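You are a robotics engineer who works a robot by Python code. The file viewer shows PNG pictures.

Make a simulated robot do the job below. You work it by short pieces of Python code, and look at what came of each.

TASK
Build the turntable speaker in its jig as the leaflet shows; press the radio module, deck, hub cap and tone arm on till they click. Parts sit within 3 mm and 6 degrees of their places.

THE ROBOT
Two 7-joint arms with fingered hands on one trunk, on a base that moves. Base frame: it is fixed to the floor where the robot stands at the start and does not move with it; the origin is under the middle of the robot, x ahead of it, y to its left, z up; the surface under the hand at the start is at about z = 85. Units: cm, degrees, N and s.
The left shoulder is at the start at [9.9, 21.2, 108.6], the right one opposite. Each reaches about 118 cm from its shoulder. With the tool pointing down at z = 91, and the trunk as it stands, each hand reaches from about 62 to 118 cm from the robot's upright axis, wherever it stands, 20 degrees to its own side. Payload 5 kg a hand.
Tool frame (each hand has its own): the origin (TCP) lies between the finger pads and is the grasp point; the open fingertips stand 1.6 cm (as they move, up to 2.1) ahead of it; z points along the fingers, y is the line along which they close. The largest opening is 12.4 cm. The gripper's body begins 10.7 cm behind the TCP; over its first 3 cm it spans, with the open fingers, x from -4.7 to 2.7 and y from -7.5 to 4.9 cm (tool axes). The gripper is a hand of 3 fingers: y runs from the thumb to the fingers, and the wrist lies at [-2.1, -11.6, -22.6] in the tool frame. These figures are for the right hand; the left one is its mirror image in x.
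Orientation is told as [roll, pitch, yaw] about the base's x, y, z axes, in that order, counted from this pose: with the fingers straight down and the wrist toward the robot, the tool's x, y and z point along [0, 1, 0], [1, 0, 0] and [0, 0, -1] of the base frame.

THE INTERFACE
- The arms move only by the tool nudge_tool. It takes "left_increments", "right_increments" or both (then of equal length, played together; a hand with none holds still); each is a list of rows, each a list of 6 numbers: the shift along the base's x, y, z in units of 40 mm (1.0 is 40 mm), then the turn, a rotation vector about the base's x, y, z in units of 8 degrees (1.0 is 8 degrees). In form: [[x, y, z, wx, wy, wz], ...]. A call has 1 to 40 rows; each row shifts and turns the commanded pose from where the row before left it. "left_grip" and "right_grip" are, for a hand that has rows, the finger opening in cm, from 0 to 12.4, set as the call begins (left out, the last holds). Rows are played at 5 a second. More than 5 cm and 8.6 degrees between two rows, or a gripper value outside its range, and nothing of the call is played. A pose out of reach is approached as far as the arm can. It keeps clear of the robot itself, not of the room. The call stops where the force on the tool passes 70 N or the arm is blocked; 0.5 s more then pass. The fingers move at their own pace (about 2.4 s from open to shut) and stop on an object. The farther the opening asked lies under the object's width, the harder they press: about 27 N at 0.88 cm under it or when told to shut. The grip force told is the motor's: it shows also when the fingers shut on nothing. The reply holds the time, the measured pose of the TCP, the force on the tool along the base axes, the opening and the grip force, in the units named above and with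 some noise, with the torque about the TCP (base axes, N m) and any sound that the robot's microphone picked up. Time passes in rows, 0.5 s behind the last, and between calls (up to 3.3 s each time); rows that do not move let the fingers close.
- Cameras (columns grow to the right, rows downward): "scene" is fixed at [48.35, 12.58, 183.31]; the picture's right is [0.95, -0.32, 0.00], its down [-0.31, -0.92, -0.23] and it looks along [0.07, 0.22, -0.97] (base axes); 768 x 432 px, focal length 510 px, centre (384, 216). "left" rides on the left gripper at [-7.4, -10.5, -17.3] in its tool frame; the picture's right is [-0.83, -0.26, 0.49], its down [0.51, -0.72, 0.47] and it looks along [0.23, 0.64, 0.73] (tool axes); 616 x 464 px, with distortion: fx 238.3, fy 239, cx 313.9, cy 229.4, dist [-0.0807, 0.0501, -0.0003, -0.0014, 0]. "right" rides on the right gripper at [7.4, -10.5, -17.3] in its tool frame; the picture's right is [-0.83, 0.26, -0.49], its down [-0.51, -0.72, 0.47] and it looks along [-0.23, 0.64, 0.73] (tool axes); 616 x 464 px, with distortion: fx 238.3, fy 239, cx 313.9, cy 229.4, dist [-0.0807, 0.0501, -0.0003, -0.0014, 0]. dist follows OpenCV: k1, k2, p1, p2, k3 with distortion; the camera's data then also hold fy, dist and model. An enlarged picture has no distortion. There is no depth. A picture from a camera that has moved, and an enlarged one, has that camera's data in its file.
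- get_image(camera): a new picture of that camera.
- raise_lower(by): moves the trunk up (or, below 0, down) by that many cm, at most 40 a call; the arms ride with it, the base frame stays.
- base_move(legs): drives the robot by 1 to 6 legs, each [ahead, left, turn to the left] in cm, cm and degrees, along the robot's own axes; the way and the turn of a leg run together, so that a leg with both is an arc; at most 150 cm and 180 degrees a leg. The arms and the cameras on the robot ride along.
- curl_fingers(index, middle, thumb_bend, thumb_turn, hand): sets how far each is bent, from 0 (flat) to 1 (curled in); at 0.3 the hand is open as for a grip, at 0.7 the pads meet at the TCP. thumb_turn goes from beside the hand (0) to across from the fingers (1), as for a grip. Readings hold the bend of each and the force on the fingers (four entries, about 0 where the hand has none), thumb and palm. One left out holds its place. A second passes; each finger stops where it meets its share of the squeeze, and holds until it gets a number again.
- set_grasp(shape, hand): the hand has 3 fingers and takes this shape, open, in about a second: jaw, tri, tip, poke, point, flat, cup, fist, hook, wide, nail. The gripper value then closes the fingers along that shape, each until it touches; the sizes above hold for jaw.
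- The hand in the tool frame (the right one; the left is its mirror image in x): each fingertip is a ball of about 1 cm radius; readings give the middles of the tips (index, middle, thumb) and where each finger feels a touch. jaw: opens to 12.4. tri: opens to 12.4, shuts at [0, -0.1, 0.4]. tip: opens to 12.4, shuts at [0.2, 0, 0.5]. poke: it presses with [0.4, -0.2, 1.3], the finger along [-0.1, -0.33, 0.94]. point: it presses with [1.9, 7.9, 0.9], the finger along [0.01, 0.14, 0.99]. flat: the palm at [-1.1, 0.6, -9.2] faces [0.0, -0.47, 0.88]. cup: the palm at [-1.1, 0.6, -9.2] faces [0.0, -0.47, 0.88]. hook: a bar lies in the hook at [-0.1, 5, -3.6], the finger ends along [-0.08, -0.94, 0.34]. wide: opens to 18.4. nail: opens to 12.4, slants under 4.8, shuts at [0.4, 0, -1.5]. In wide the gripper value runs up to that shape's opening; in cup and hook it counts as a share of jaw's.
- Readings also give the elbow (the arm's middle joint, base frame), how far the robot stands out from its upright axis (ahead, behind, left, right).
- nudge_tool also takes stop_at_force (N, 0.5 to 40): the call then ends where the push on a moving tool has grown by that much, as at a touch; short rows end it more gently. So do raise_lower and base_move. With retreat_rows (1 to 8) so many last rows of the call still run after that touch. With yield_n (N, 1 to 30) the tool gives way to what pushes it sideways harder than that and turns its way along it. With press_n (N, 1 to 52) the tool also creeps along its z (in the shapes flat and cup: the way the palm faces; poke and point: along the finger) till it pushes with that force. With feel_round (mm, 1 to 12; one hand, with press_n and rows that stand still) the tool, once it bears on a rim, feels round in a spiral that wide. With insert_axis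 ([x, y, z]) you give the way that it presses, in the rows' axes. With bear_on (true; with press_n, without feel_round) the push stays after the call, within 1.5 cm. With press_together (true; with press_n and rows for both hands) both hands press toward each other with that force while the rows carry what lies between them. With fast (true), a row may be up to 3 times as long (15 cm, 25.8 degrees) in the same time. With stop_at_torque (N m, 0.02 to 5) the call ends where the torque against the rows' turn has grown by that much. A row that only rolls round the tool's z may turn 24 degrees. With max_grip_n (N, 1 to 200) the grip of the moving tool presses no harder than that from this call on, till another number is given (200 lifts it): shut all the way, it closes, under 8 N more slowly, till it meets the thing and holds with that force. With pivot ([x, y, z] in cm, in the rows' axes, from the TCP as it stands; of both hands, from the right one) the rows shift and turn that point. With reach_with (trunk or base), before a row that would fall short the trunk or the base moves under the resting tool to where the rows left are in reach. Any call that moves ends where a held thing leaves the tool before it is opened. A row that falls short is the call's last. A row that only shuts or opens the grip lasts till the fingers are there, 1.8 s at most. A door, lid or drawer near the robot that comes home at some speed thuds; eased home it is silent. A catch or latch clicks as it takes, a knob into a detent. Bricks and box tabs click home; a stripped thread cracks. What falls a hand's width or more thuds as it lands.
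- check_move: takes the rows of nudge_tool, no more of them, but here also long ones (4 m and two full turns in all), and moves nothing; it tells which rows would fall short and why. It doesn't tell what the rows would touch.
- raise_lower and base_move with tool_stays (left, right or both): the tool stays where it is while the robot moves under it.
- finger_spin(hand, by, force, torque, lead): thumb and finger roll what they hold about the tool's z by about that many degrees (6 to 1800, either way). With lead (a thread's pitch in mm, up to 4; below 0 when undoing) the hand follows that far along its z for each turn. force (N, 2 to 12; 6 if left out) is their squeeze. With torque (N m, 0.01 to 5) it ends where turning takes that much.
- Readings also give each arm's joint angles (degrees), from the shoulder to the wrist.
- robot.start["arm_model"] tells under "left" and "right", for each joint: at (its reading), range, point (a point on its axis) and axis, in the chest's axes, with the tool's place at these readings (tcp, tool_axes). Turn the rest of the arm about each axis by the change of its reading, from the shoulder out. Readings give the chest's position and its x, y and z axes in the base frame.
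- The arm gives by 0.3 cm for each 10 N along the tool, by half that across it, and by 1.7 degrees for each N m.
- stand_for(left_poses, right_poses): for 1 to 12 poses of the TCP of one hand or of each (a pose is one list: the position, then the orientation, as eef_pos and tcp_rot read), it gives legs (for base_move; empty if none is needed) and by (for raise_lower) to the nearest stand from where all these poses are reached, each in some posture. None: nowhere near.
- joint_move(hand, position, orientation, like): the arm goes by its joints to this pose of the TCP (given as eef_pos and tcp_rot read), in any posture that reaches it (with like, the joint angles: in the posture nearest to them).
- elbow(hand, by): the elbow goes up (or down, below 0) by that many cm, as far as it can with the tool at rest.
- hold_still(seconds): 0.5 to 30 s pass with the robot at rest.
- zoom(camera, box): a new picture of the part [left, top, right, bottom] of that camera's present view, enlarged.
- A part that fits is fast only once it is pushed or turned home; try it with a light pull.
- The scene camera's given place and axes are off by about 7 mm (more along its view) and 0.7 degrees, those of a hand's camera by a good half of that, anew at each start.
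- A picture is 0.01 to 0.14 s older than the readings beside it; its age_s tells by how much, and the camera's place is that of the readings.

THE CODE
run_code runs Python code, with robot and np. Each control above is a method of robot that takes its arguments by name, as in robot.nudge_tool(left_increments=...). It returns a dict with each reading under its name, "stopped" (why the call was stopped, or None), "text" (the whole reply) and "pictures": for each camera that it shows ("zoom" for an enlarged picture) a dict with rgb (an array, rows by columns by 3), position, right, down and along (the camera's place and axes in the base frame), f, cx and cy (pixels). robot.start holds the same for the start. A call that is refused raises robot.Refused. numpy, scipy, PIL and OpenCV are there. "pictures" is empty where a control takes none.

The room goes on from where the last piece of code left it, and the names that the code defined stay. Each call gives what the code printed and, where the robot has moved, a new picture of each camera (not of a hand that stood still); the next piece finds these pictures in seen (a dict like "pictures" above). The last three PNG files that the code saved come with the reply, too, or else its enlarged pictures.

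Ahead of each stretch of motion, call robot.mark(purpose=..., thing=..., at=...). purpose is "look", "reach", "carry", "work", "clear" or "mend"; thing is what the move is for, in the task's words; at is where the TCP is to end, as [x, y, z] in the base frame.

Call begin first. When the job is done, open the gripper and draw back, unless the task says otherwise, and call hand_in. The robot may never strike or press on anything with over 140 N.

Request:
begin()

```text
The code runs in /workdir/runs/start0.
t: 0.0
left_eef_pos: [46.26, 44.73, 108.75]
left_tcp_rot: [0.0, 0.0, 0.0]
left_wrist_force: [0.0, 0.6, 0.4]
left_ft_torque: [0.02, -0.01, 0.02]
left_width: 12.35
left_grasp_force: 0.0
left_shape: jaw
left_bend: [0.3, 0.3, 0.3, 0.97]
left_finger forces: [0.1, 0.1, 0.0, 0.0, 0.0, 0.1]
left_fingertips: [[-0.87, 7.06, 0.45], [1.62, 7.1, 0.49], [0.0, -7.27, 0.17]]
left_joint angles: [31.6, 76.6, 52.7, 134.6, 90.0, -104.3, 34.7]
left_elbow: [11.51, 68.55, 100.32]
right_eef_pos: [60.24, -0.96, 115.95]
right_tcp_rot: [0.0, 0.0, -0.1]
right_wrist_force: [0.4, 0.0, -0.6]
right_ft_torque: [0.05, 0.03, -0.02]
right_width: 12.37
right_grasp_force: 0.0
right_shape: jaw
right_bend: [0.3, 0.3, 0.3, 0.97]
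right_finger forces: [0.0, 0.0, 0.1, 0.0, 0.1, 0.0]
right_fingertips: [[0.83, 7.16, 0.41], [-1.57, 7.19, 0.46], [0.03, -7.21, 0.19]]
right_joint angles: [136.7, 29.9, -59.3, 120.4, 77.3, -115.2, 81.5]
right_elbow: [52.14, -42.46, 118.59]
trunk travel left (down, up): [-27.5, 28.8]
robot x, y, heading: [-0.08, 0.36, 0.2]
stands out: [69.7, 29.7, 77.0, 51.3]
chest position: [8.44, -0.0, 109.68]
chest axes: [[0.8074, 0.0, -0.59], [0.0, 1.0, 0.0], [0.59, 0.0, 0.8074]]
at 0 s; pictures: scene, right, left
```

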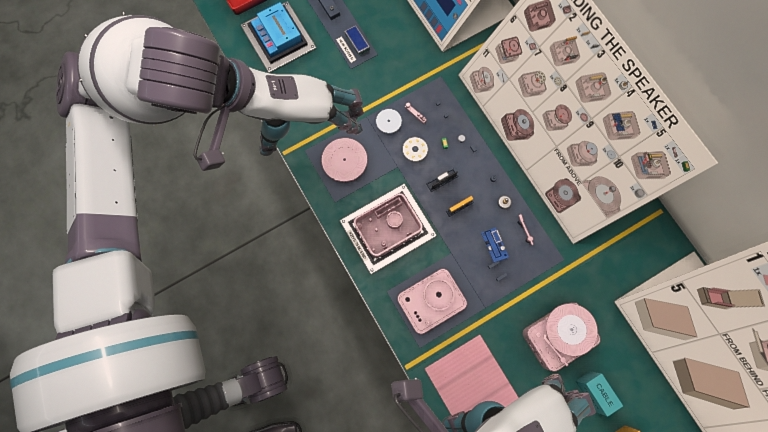

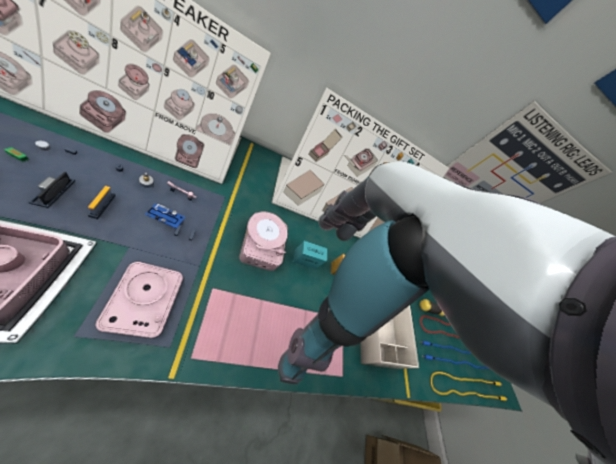

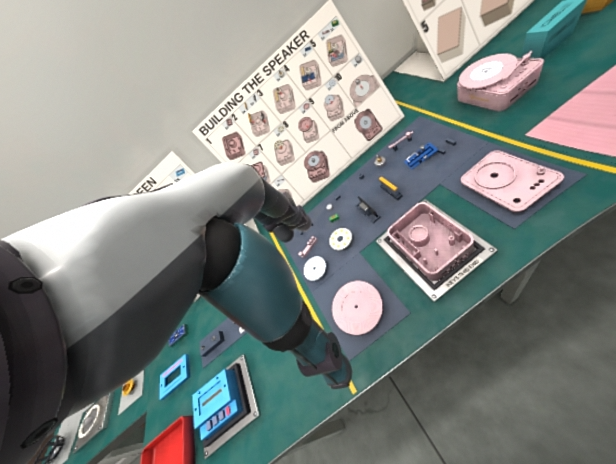

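```python
from PIL import Image
import cv2
print(robot.start.keys())
for k,v in robot.start['pictures'].items():
    print(k,{a:b for a,b in v.items() if a!='rgb'})
print(robot.start['arm_model'])
def Z(cam,box,name=None):
    r=robot.zoom(camera=cam,box=box)
    p=r['pictures']['zoom']
    if name: Image.fromarray(p['rgb']).save(name)
    return p
p=Z('scene',[455,0,725,245],'a.png'); print(p['rgb'].shape,{a:b for a,b in p.items() if a!='rgb'})
p=Z('scene',[300,70,570,350],'b.png')
```

```text
dict_keys(['stopped', 'text', 't', 'left_eef_pos', 'left_tcp_rot', 'left_wrist_force', 'left_ft_torque', 'left_width', 'left_grasp_force', 'left_shape', 'left_bend', 'left_finger forces', 'left_fingertips', 'left_joint angles', 'left_elbow', 'right_eef_pos', 'right_tcp_rot', 'right_wrist_force', 'right_ft_torque', 'right_width', 'right_grasp_force', 'right_shape', 'right_bend', 'right_finger forces', 'right_fingertips', 'right_joint angles', 'right_elbow', 'trunk travel left (down, up)', 'robot x, y, heading', 'stands out', 'chest position', 'chest axes', 'pictures', 'arm_model'])
scene {'position': array([ 48.35,  12.58, 183.31]), 'right': array([ 0.9482, -0.3178,  0.    ]), 'down': array([-0.3092, -0.9226, -0.2307]), 'along': array([ 0.0733,  0.2187, -0.973 ]), 'f': 509.5, 'cx': 384.0, 'cy': 216.0, 'age_s': 0.056}
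right {'position': array([ 49.58,   6.47, 133.1 ]), 'right': array([ 0.2606, -0.8311,  0.4911]), 'down': array([-0.7216, -0.5057, -0.4728]), 'along': array([ 0.6414, -0.2312, -0.7315]), 'f': 238.3, 'cx': 313.9, 'cy': 229.4, 'fy': 239.0, 'dist': array([-0.0807,  0.0501, -0.0003, -0.0014,  0.    ]), 'model': 'radial', 'age_s': 0.053}
left {'position': array([ 35.86,  37.46, 126.12]), 'right': array([-0.261 , -0.8301, -0.4927]), 'down': array([-0.7221,  0.5066, -0.471 ]), 'along': array([ 0.6407,  0.2328, -0.7316]), 'f': 238.3, 'cx': 313.9, 'cy': 229.4, 'fy': 239.0, 'dist': array([-0.0807,  0.0501, -0.0003, -0.0014,  0.    ]), 'model': 'radial', 'age_s': 0.024}
{'left': {'at': [31.56, 76.6, 52.67, 134.62, 90.02, -104.29, 34.74], 'range': [[-66.0, 170.0], [-23.0, 147.0], [-147.0, 147.0], [2.0, 144.0], [-164.0, 164.0], [-115.0, 115.0], [-172.0, 172.0]], 'point': [[2.0, 12.79, 0.0], [2.0, 21.17, 0.0], [3.74, 35.13, -2.83], [8.2, 68.37, -5.94], [8.72, 63.52, 7.8], [8.55, 46.94, 32.83], [13.81, 46.94, 31.24]], 'axis': [[0.0, -1.0, 0.0], [0.8521, 0.0, 0.5233], [-0.1213, -0.9728, 0.1974], [0.9863, -0.1405, -0.0865], [0.0055, 0.5522, -0.8337], [-0.1652, -0.8217, -0.5454], [-0.9571, 0.0001, 0.2898]], 'slides': [False, False, False, False, False, False, False], 'tcp': [31.2, 44.8, 21.46], 'tool_axes': [[0.0001, 1.0, 0.0], [0.8074, -0.0001, 0.59], [0.59, -0.0001, -0.8074]]}, 'right': {'at': [136.66, 29.93, -59.3, 120.42, 77.32, -115.17, 81.5], 'range': [[-66.0, 170.0], [-23.0, 147.0], [-147.0, 147.0], [2.0, 144.0], [-164.0, 164.0], [-115.0, 115.0], [-172.0, 172.0]], 'point': [[2.0, -12.8, 0.0], [2.0, -21.17, 0.0], [10.54, -28.33, 9.05], [30.18, -42.36, 32.53], [26.69, -29.9, 39.25], [15.65, -3.02, 46.82], [20.91, -3.02, 45.22]], 'axis': [[0.0, -1.0, 0.0], [0.7273, 0.0, -0.6863], [0.5948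, -0.4989, 0.6304], [-0.8002, -0.4425, 0.4049], [-0.3675, 0.8952, 0.252], [0.2867, -0.1487, 0.9464], [0.957, -0.0005, -0.29]], 'slides': [False, False, False, False, False, False, False], 'tcp': [38.3, -0.89, 35.44], 'tool_axes': [[0.0007, 1.0, 0.0007], [0.8075, -0.001, 0.5898], [0.5898, 0.0001, -0.8075]]}}
(432, 768, 3) {'position': array([ 48.35,  12.58, 183.31]), 'right': array([ 0.9482, -0.3178,  0.    ]), 'down': array([-0.3092, -0.9226, -0.2307]), 'along': array([ 0.0733,  0.2187, -0.973 ]), 'f': 898.3, 'cx': 90.9, 'cy': 380.9, 'age_s': 0.056}
at 0 s; pictures: a.png, b.png
```

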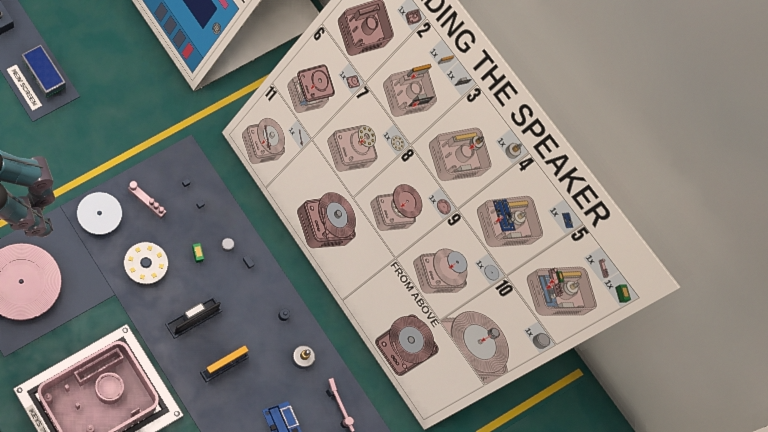

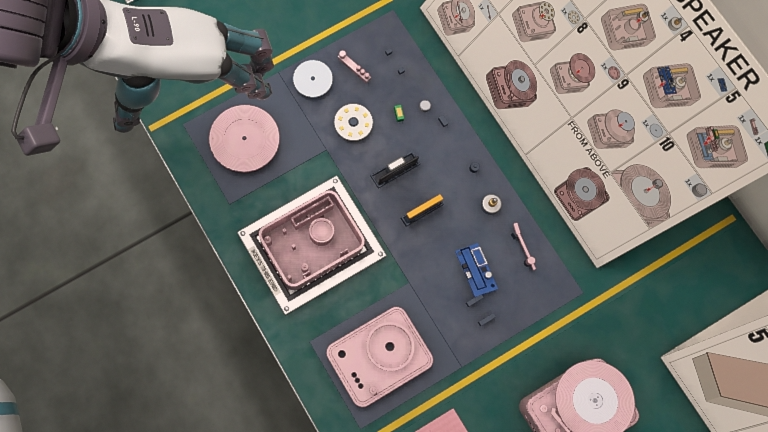

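```python
def mosaic(cam,x0,y0,x1,y1,S=6):
    W,H=(768,432) if cam=='scene' else (616,464)
    tw,th=W/S,H/S
    nx=int(np.ceil((x1-x0)/tw)); ny=int(np.ceil((y1-y0)/th))
    out=np.zeros((ny*H,nx*W,3),np.uint8)
    tiles=[]
    for j in range(ny):
        for i in range(nx):
            p=Z(cam,[x0+i*tw,y0+j*th,x0+(i+1)*tw,y0+(j+1)*th])
            tiles.append(p)
            out[j*H:(j+1)*H,i*W:(i+1)*W]=p['rgb']
    q=dict(tiles[0]); q['rgb']=out
    return q,tiles
Lf,t=mosaic('scene',455,0,720,245)
for p in t: print(p['f'],p['cx'],p['cy'])
Image.fromarray(Lf['rgb']).save('leaf.png')
```

```text
Traceback (most recent call last):
  File "code2", line 15, in <module>
    Lf,t=mosaic('scene',455,0,720,245)
         ~~~~~~^^^^^^^^^^^^^^^^^^^^^^^
  File "code2", line 10, in mosaic
    p=Z(cam,[x0+i*tw,y0+j*th,x0+(i+1)*tw,y0+(j+1)*th])
  File "code1", line 9, in Z
    r=robot.zoom(camera=cam,box=box)
Refused: 839.0 is not a number from 0 to 768
at 0 s; pictures: 004_zoom.png, 005_zoom.png
```

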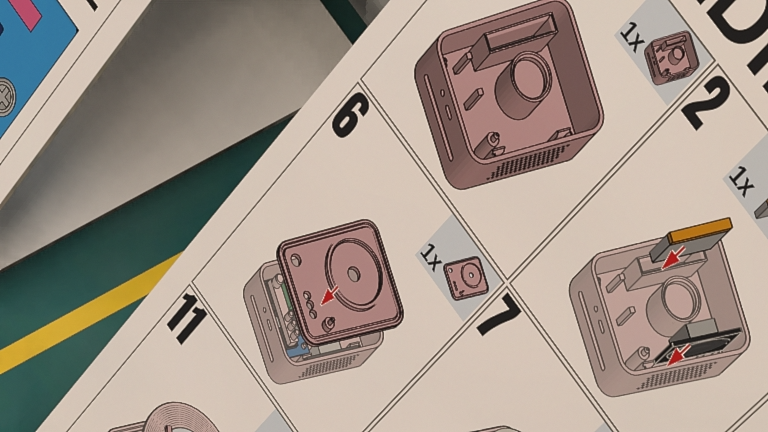

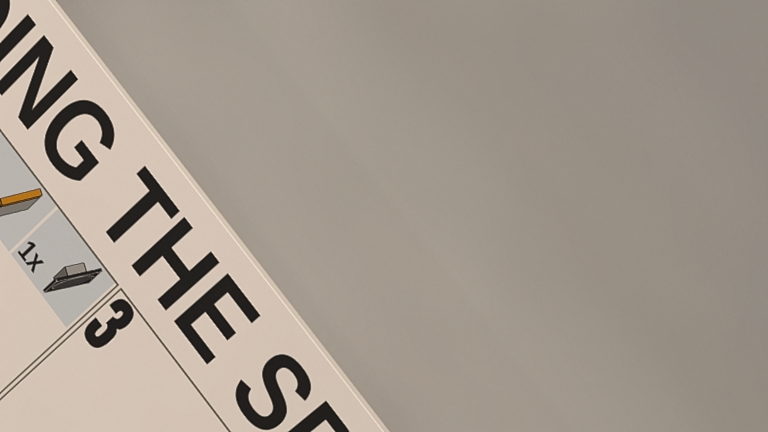

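```python
Lf,t=mosaic('scene',384,0,768,288)
for p in t[:5]: print(p['f'],p['cx'],p['cy'])
im=Lf['rgb']
# leaflet corners in scene px -> mosaic px
def m(u,v): return [(u-384)*6,v*6]
Image.fromarray(cv2.resize(im,None,fx=0.5,fy=0.5,interpolation=cv2.INTER_AREA)).save('leaf.png')
```

```text
3056.7 0.0 1296.0
3056.7 -768.0 1296.0
3056.7 -1536.0 1296.0
3056.7 0.0 864.0
3056.7 -768.0 864.0
at 0 s; pictures: leaf.png
```

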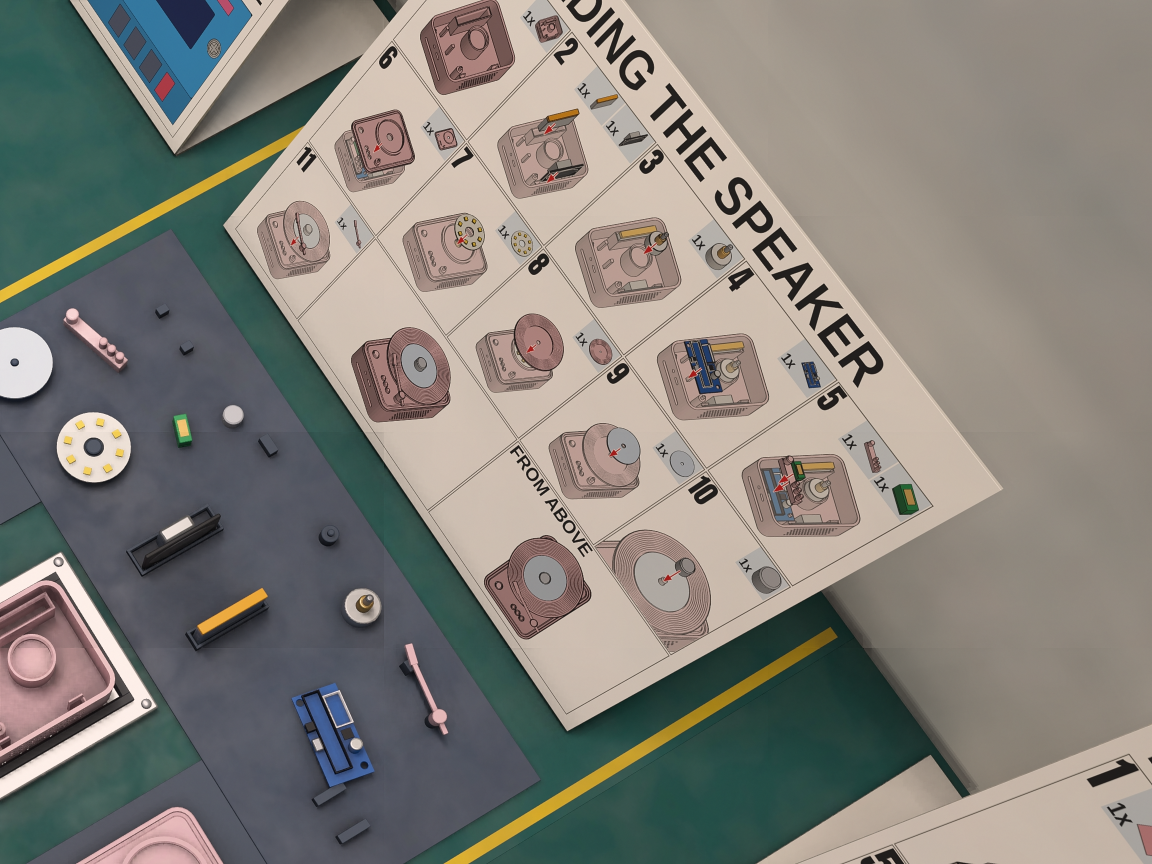

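```python
def inter(a,b,c,d):
    l1=np.cross([*a,1],[*b,1]); l2=np.cross([*c,1],[*d,1]); p=np.cross(l1,l2); return p[:2]/p[2]
TL=inter((223,226),(403,0),(1003,489),(612,0))
src=np.float32([TL,(1003,489),(567,731),(223,226)])*2
Wd,Hd=3000,2000
H=cv2.getPerspectiveTransform(src,np.float32([[0,0],[Wd,0],[Wd,Hd],[0,Hd]]))
R=cv2.warpPerspective(im,H,(Wd,Hd),flags=cv2.INTER_CUBIC)
Image.fromarray(R[200:850,0:1500]).save('l1.png')
Image.fromarray(R[200:850,1200:3000]).save('l2.png')
Image.fromarray(cv2.resize(R,None,fx=0.5,fy=0.5,interpolation=cv2.INTER_AREA)).save('l3.png')
```

```text
at 0 s; pictures: l1.png, l2.png, l3.png
```

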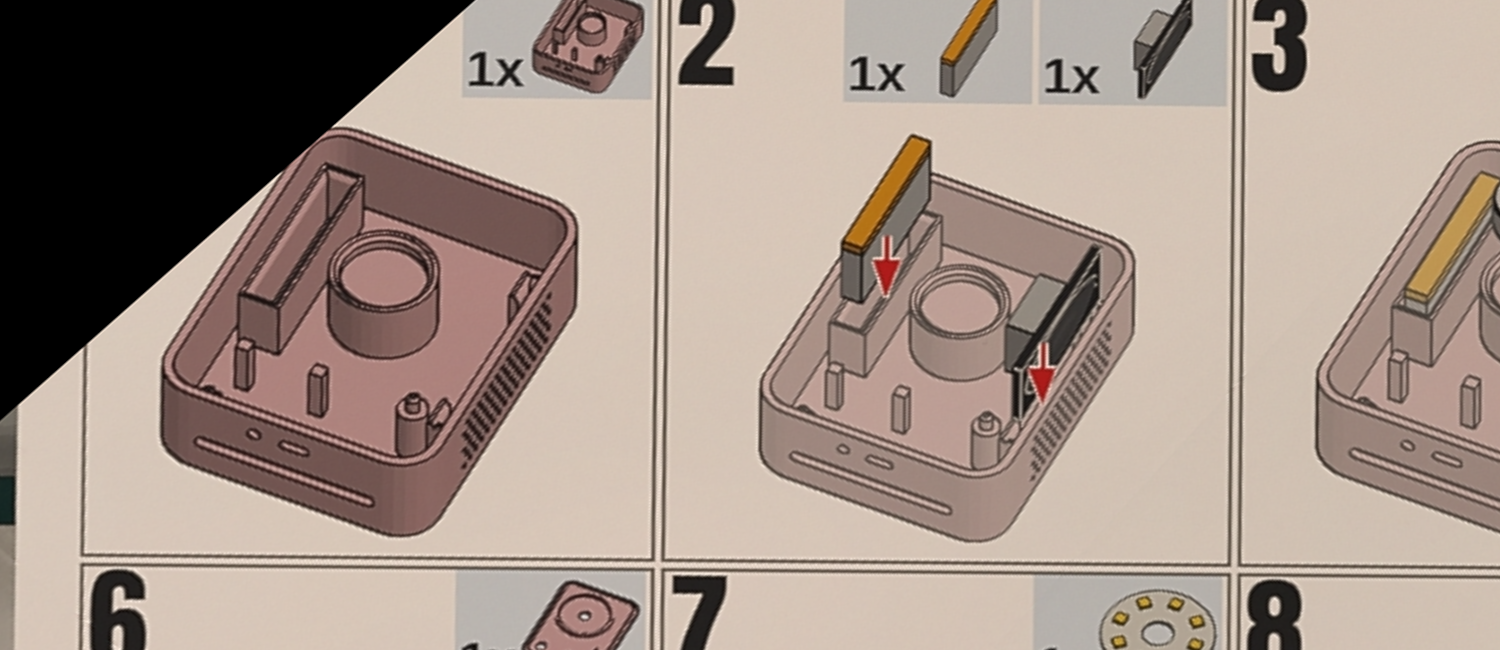

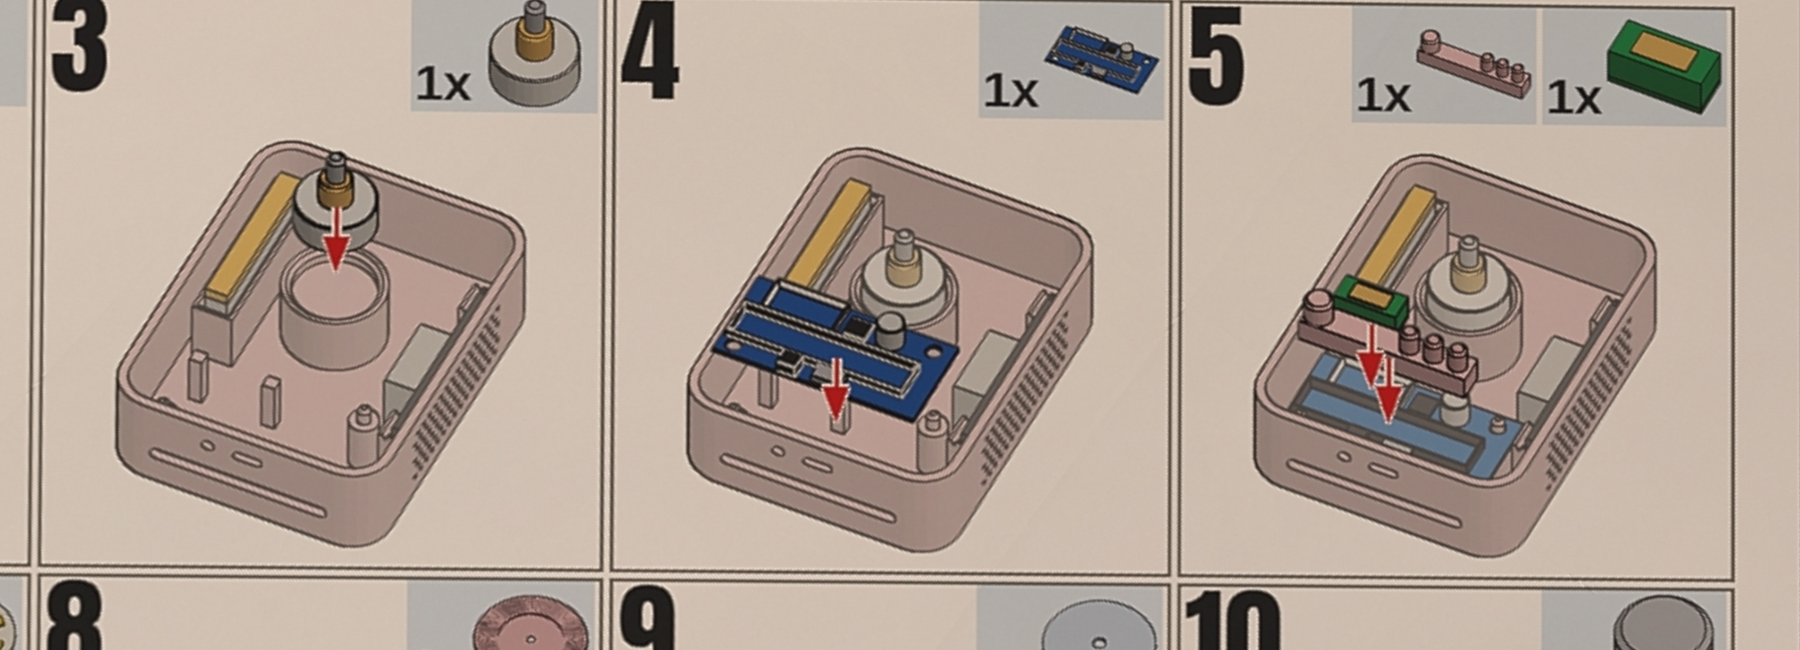

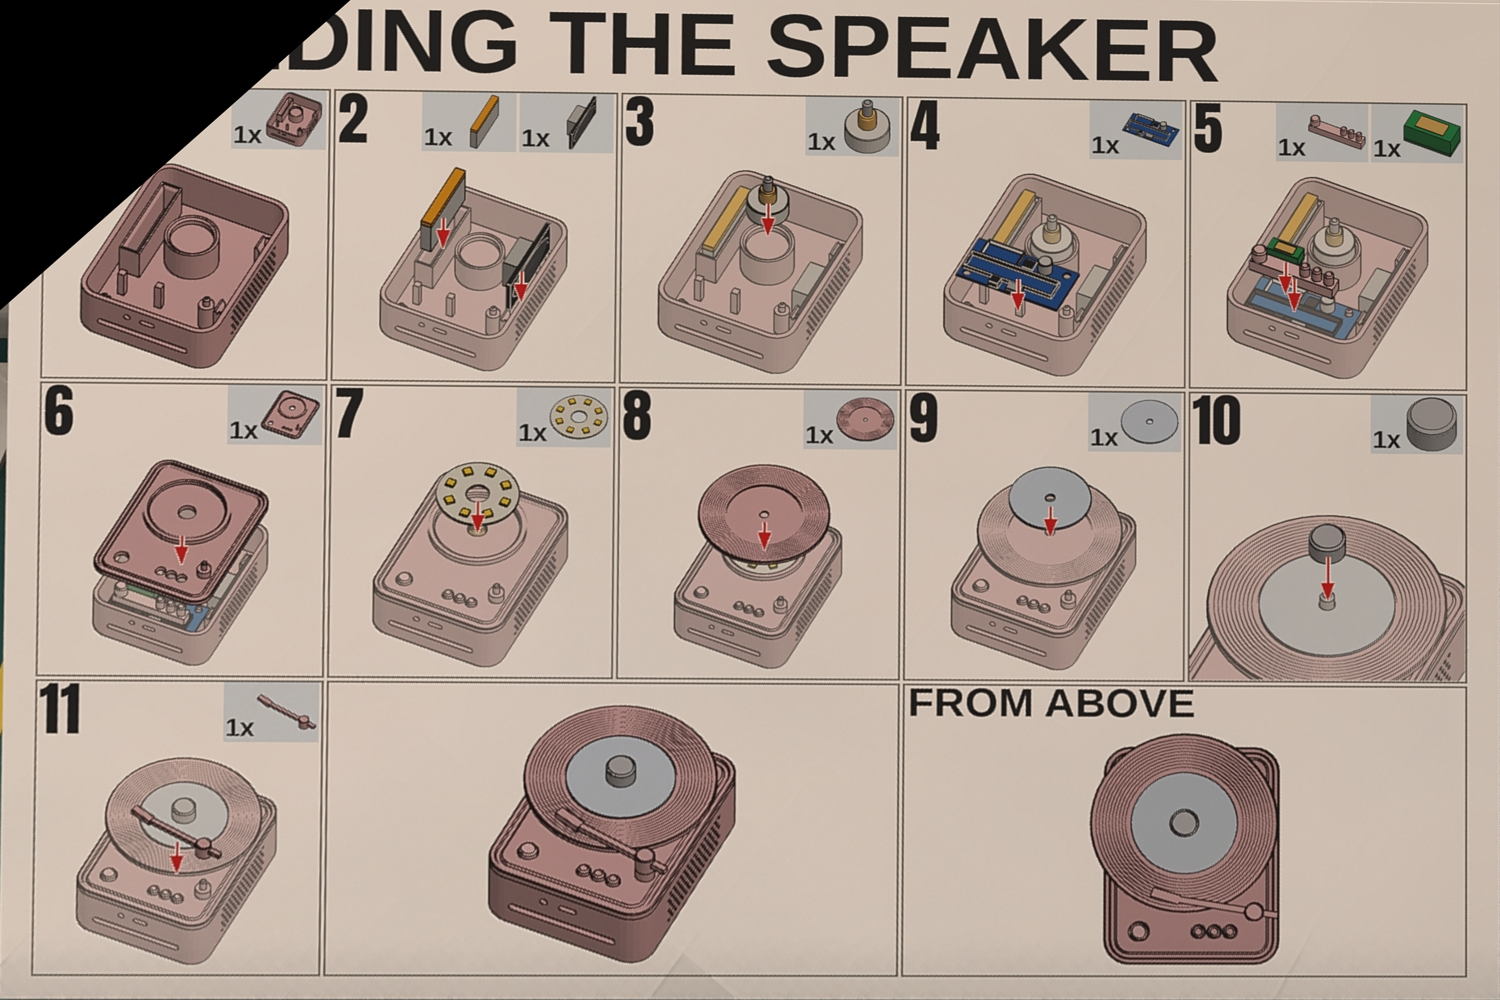

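```python
Image.fromarray(R[770:1380,50:1850]).save('l1.png')
Image.fromarray(R[770:1380,1750:3000]).save('l2.png')
Image.fromarray(np.hstack([R[1360:1980,50:680],R[1360:1980,900:1550],R[1360:1980,2100:2650]])).save('l3.png')
```

```text
at 0 s; pictures: l1.png, l2.png, l3.png
```

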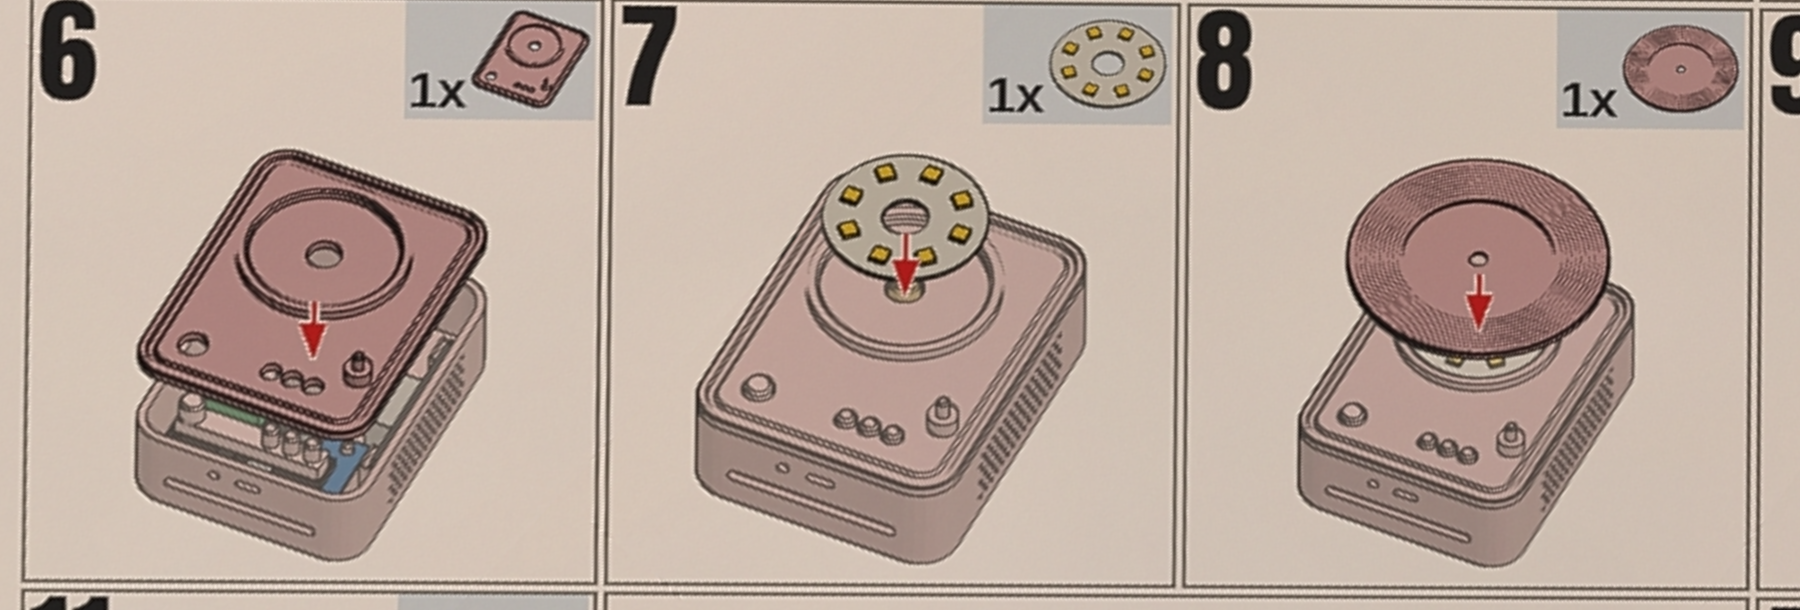

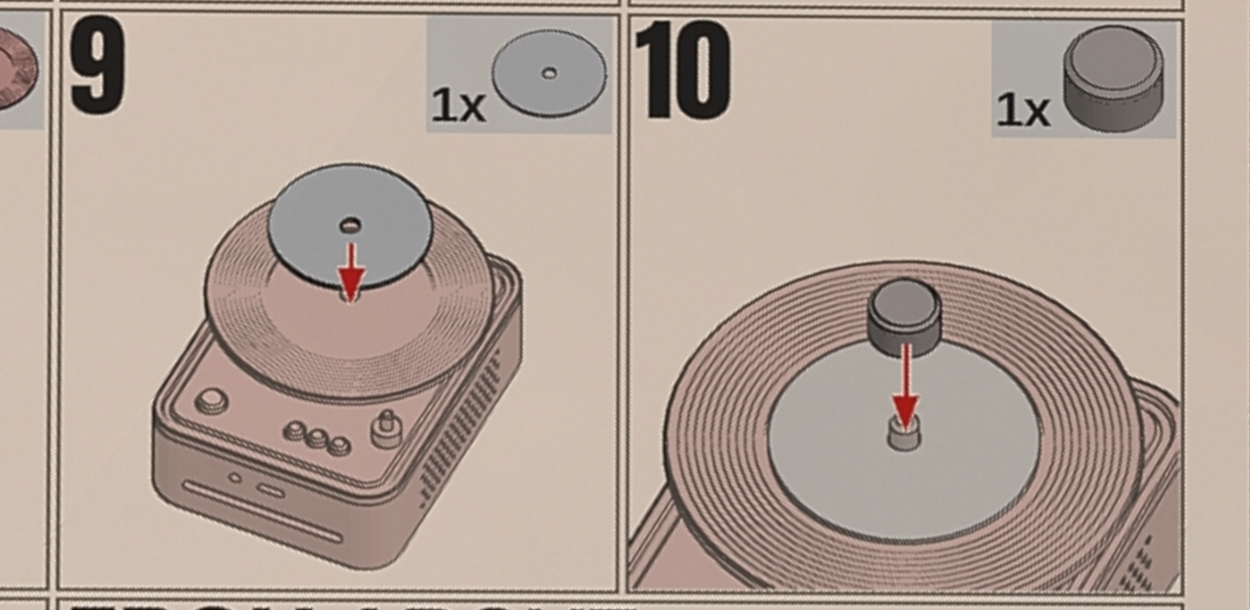

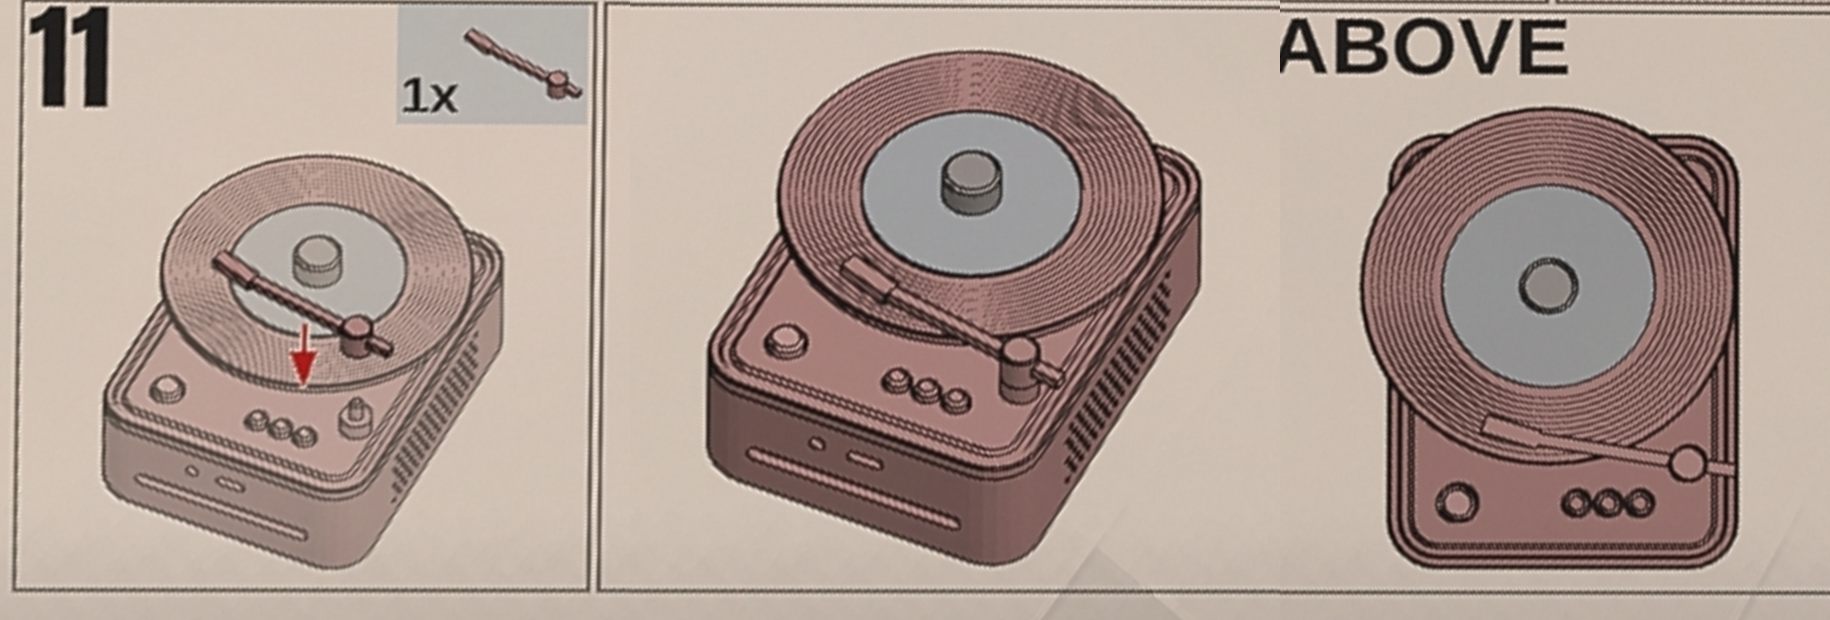

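```python
SC,t=mosaic('scene',300,70,556,358)
print(SC['f'],SC['cx'],SC['cy'],SC['rgb'].shape)
Image.fromarray(SC['rgb'][0:864]).save('a.png')
Image.fromarray(SC['rgb'][600:1728]).save('b.png')
```

```text
3056.7 504.0 876.0 (1728, 1536, 3)
at 0 s; pictures: a.png, b.png
```

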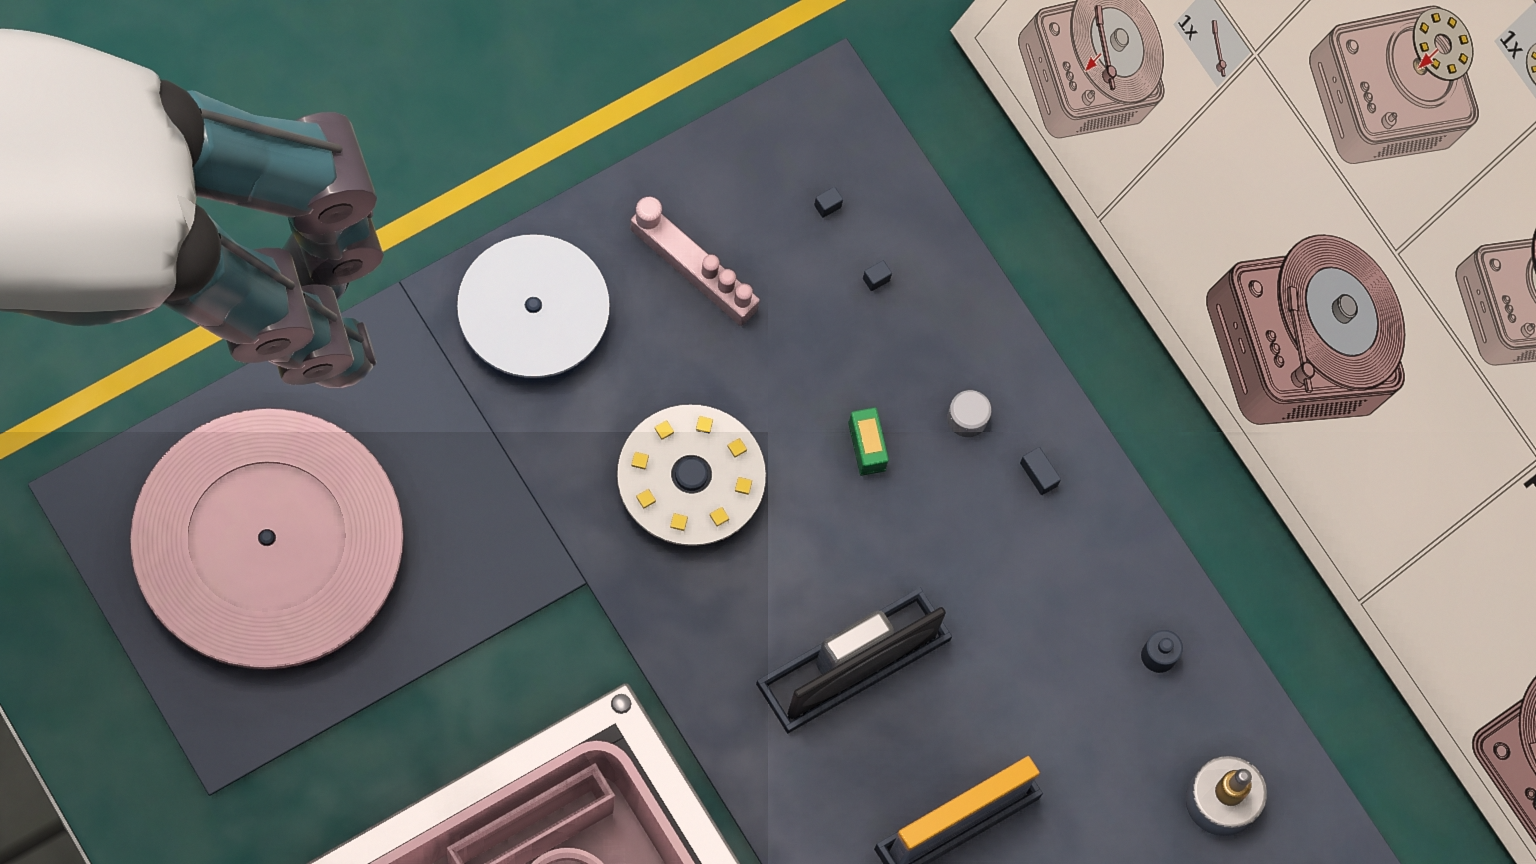

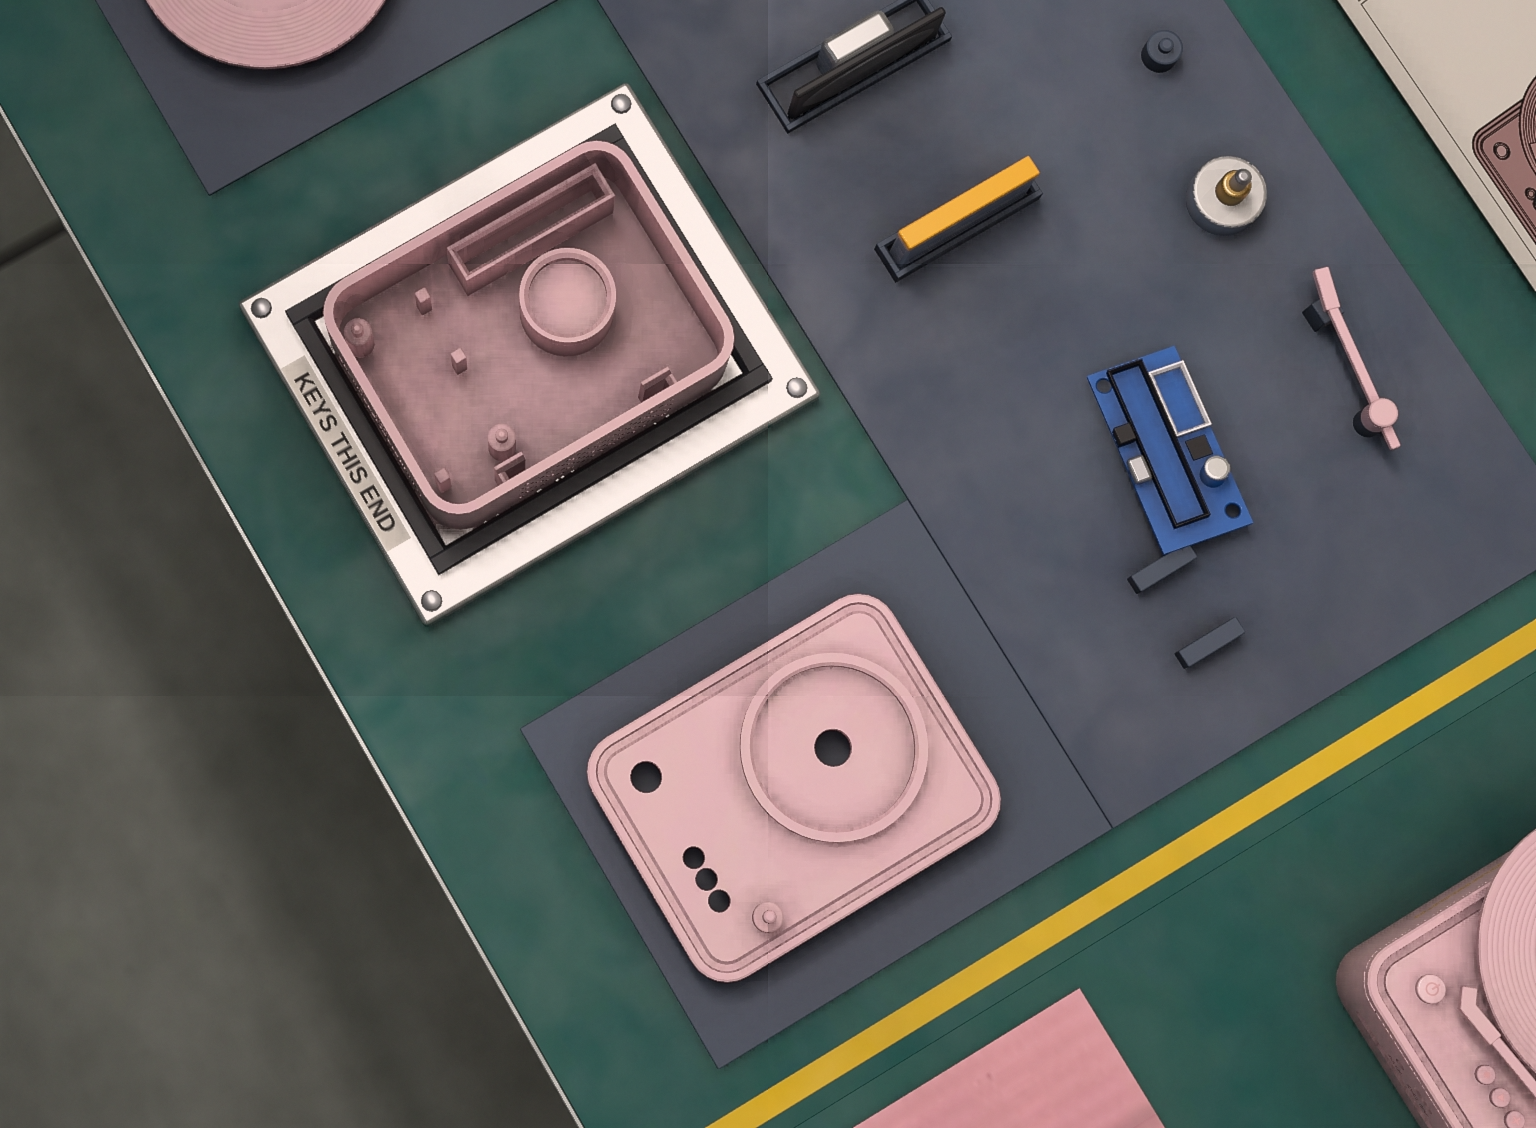

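```python
def show(*ims,names=('a.png','b.png','c.png')):
    for i,n in zip(ims,names):
        Image.fromarray(i['rgb'] if isinstance(i,dict) else i).save(n)
L1=Z('left',[385,195,505,300]); L2=Z('left',[340,120,460,230]); L3=Z('left',[280,205,410,345])
for p in (L1,L2,L3): print({a:b for a,b in p.items() if a!='rgb'})
def up(p,s=2): return cv2.resize(p['rgb'] if isinstance(p,dict) else p,None,fx=s,fy=s,interpolation=cv2.INTER_CUBIC)
show(up(L1),up(L2),up(L3))
```

```text
{'position': array([ 35.86,  37.46, 126.12]), 'right': array([-0.261 , -0.8301, -0.4927]), 'down': array([-0.7221,  0.5066, -0.471 ]), 'along': array([ 0.6407,  0.2328, -0.7316]), 'f': 1015.2, 'cx': -267.2, 'cy': 151.0, 'age_s': 0.024}
{'position': array([ 35.86,  37.46, 126.12]), 'right': array([-0.261 , -0.8301, -0.4927]), 'down': array([-0.7221,  0.5066, -0.471 ]), 'along': array([ 0.6407,  0.2328, -0.7316]), 'f': 971.2, 'cx': -53.4, 'cy': 459.2, 'age_s': 0.024}
{'position': array([ 35.86,  37.46, 126.12]), 'right': array([-0.261 , -0.8301, -0.4927]), 'down': array([-0.7221,  0.5066, -0.471 ]), 'along': array([ 0.6407,  0.2328, -0.7316]), 'f': 769.1, 'cx': 204.0, 'cy': 79.5, 'age_s': 0.024}
at 0 s; pictures: a.png, b.png, c.png
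```

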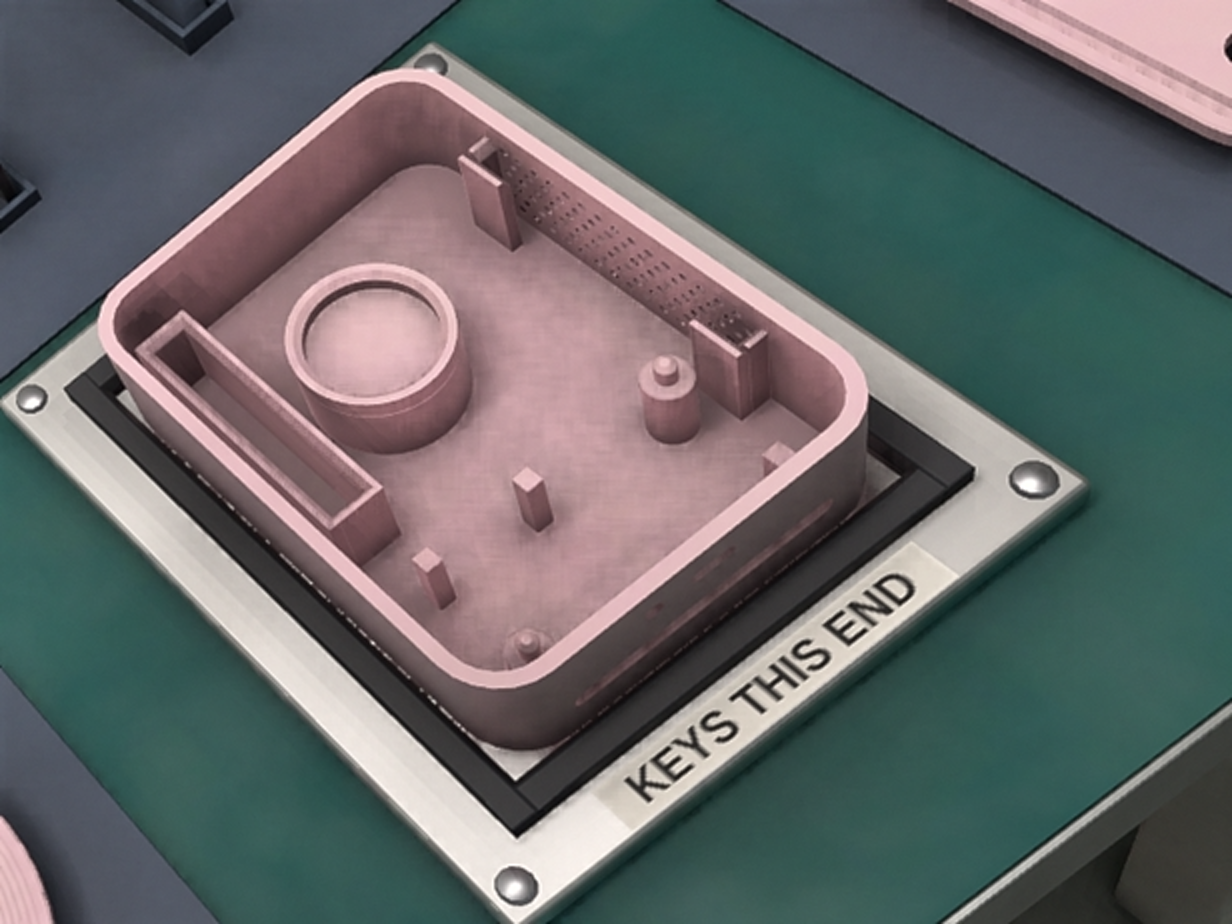

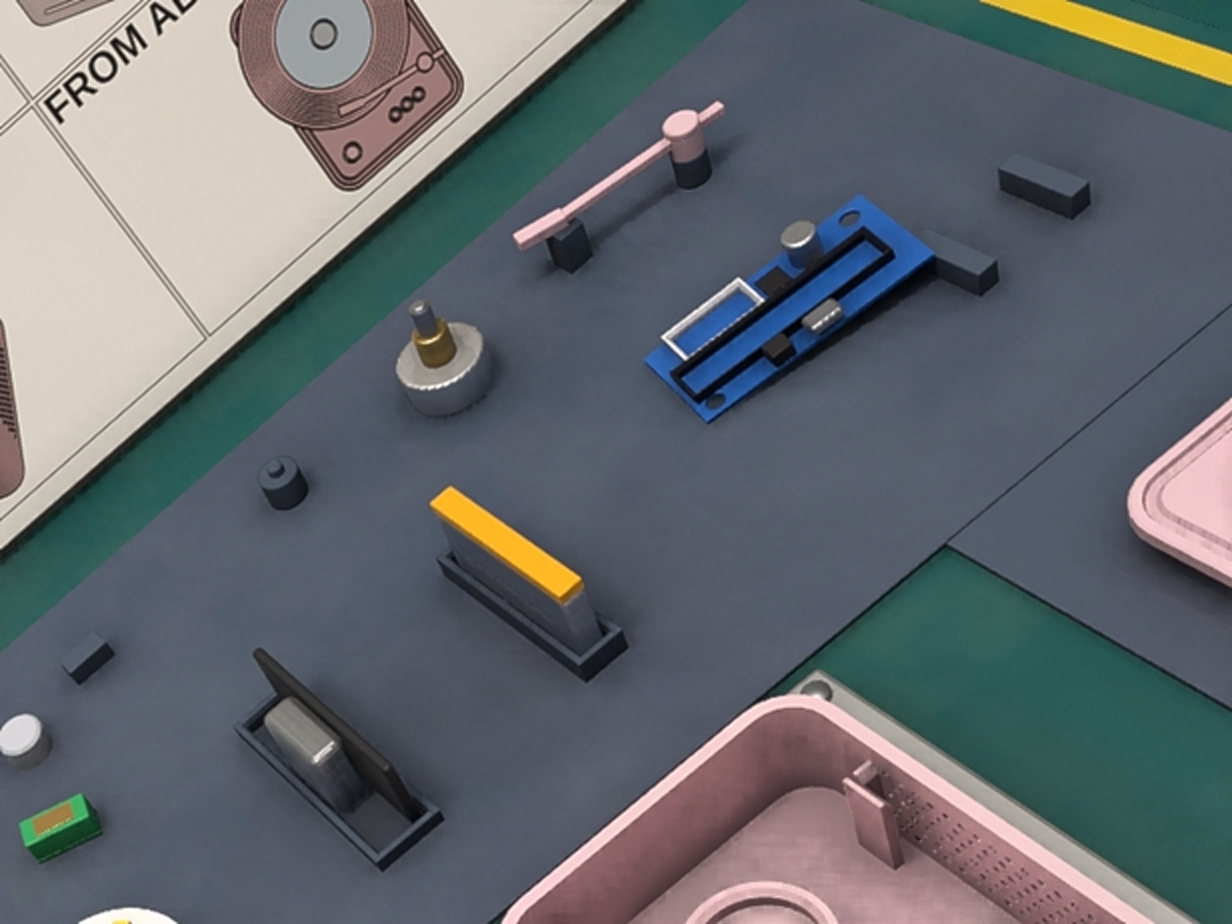

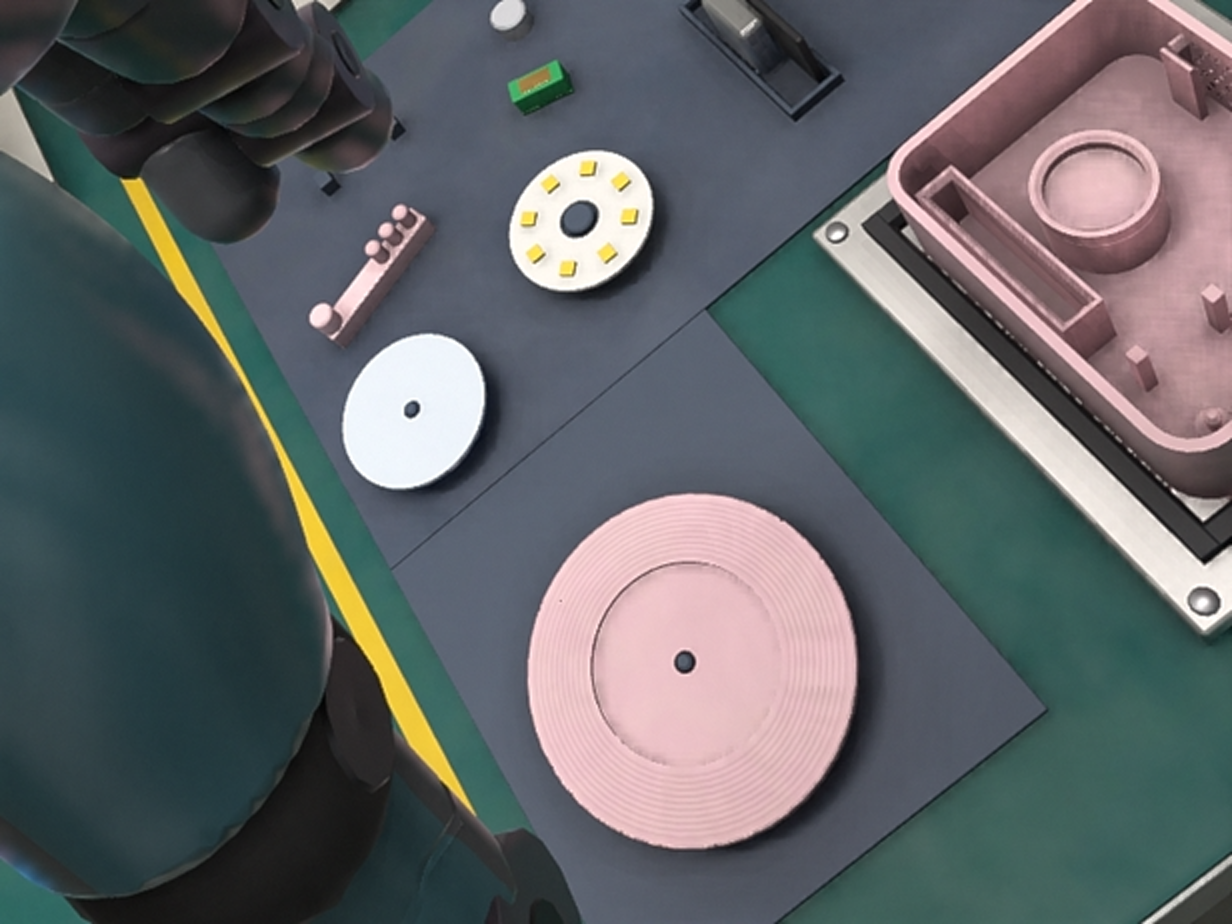

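```python
R1=Z('right',[0,130,125,225]); R2=Z('right',[105,155,215,245]); R3=Z('right',[0,210,200,350])
for p in (R1,R2,R3): print({a:b for a,b in p.items() if a!='rgb'})
show(up(R1),up(R2),up(R3))
```

```text
{'position': array([ 49.58,   6.47, 133.1 ]), 'right': array([ 0.2606, -0.8311,  0.4911]), 'down': array([-0.7216, -0.5057, -0.4728]), 'along': array([ 0.6414, -0.2312, -0.7315]), 'f': 1125.2, 'cx': 1498.8, 'cy': 482.0, 'age_s': 0.053}
{'position': array([ 49.58,   6.47, 133.1 ]), 'right': array([ 0.2606, -0.8311,  0.4911]), 'down': array([-0.7216, -0.5057, -0.4728]), 'along': array([ 0.6414, -0.2312, -0.7315]), 'f': 1191.8, 'cx': 1096.0, 'cy': 381.5, 'age_s': 0.053}
{'position': array([ 49.58,   6.47, 133.1 ]), 'right': array([ 0.2606, -0.8311,  0.4911]), 'down': array([-0.7216, -0.5057, -0.4728]), 'along': array([ 0.6414, -0.2312, -0.7315]), 'f': 755.3, 'cx': 982.2, 'cy': 66.5, 'age_s': 0.053}
at 0 s; pictures: a.png, b.png, c.png
```

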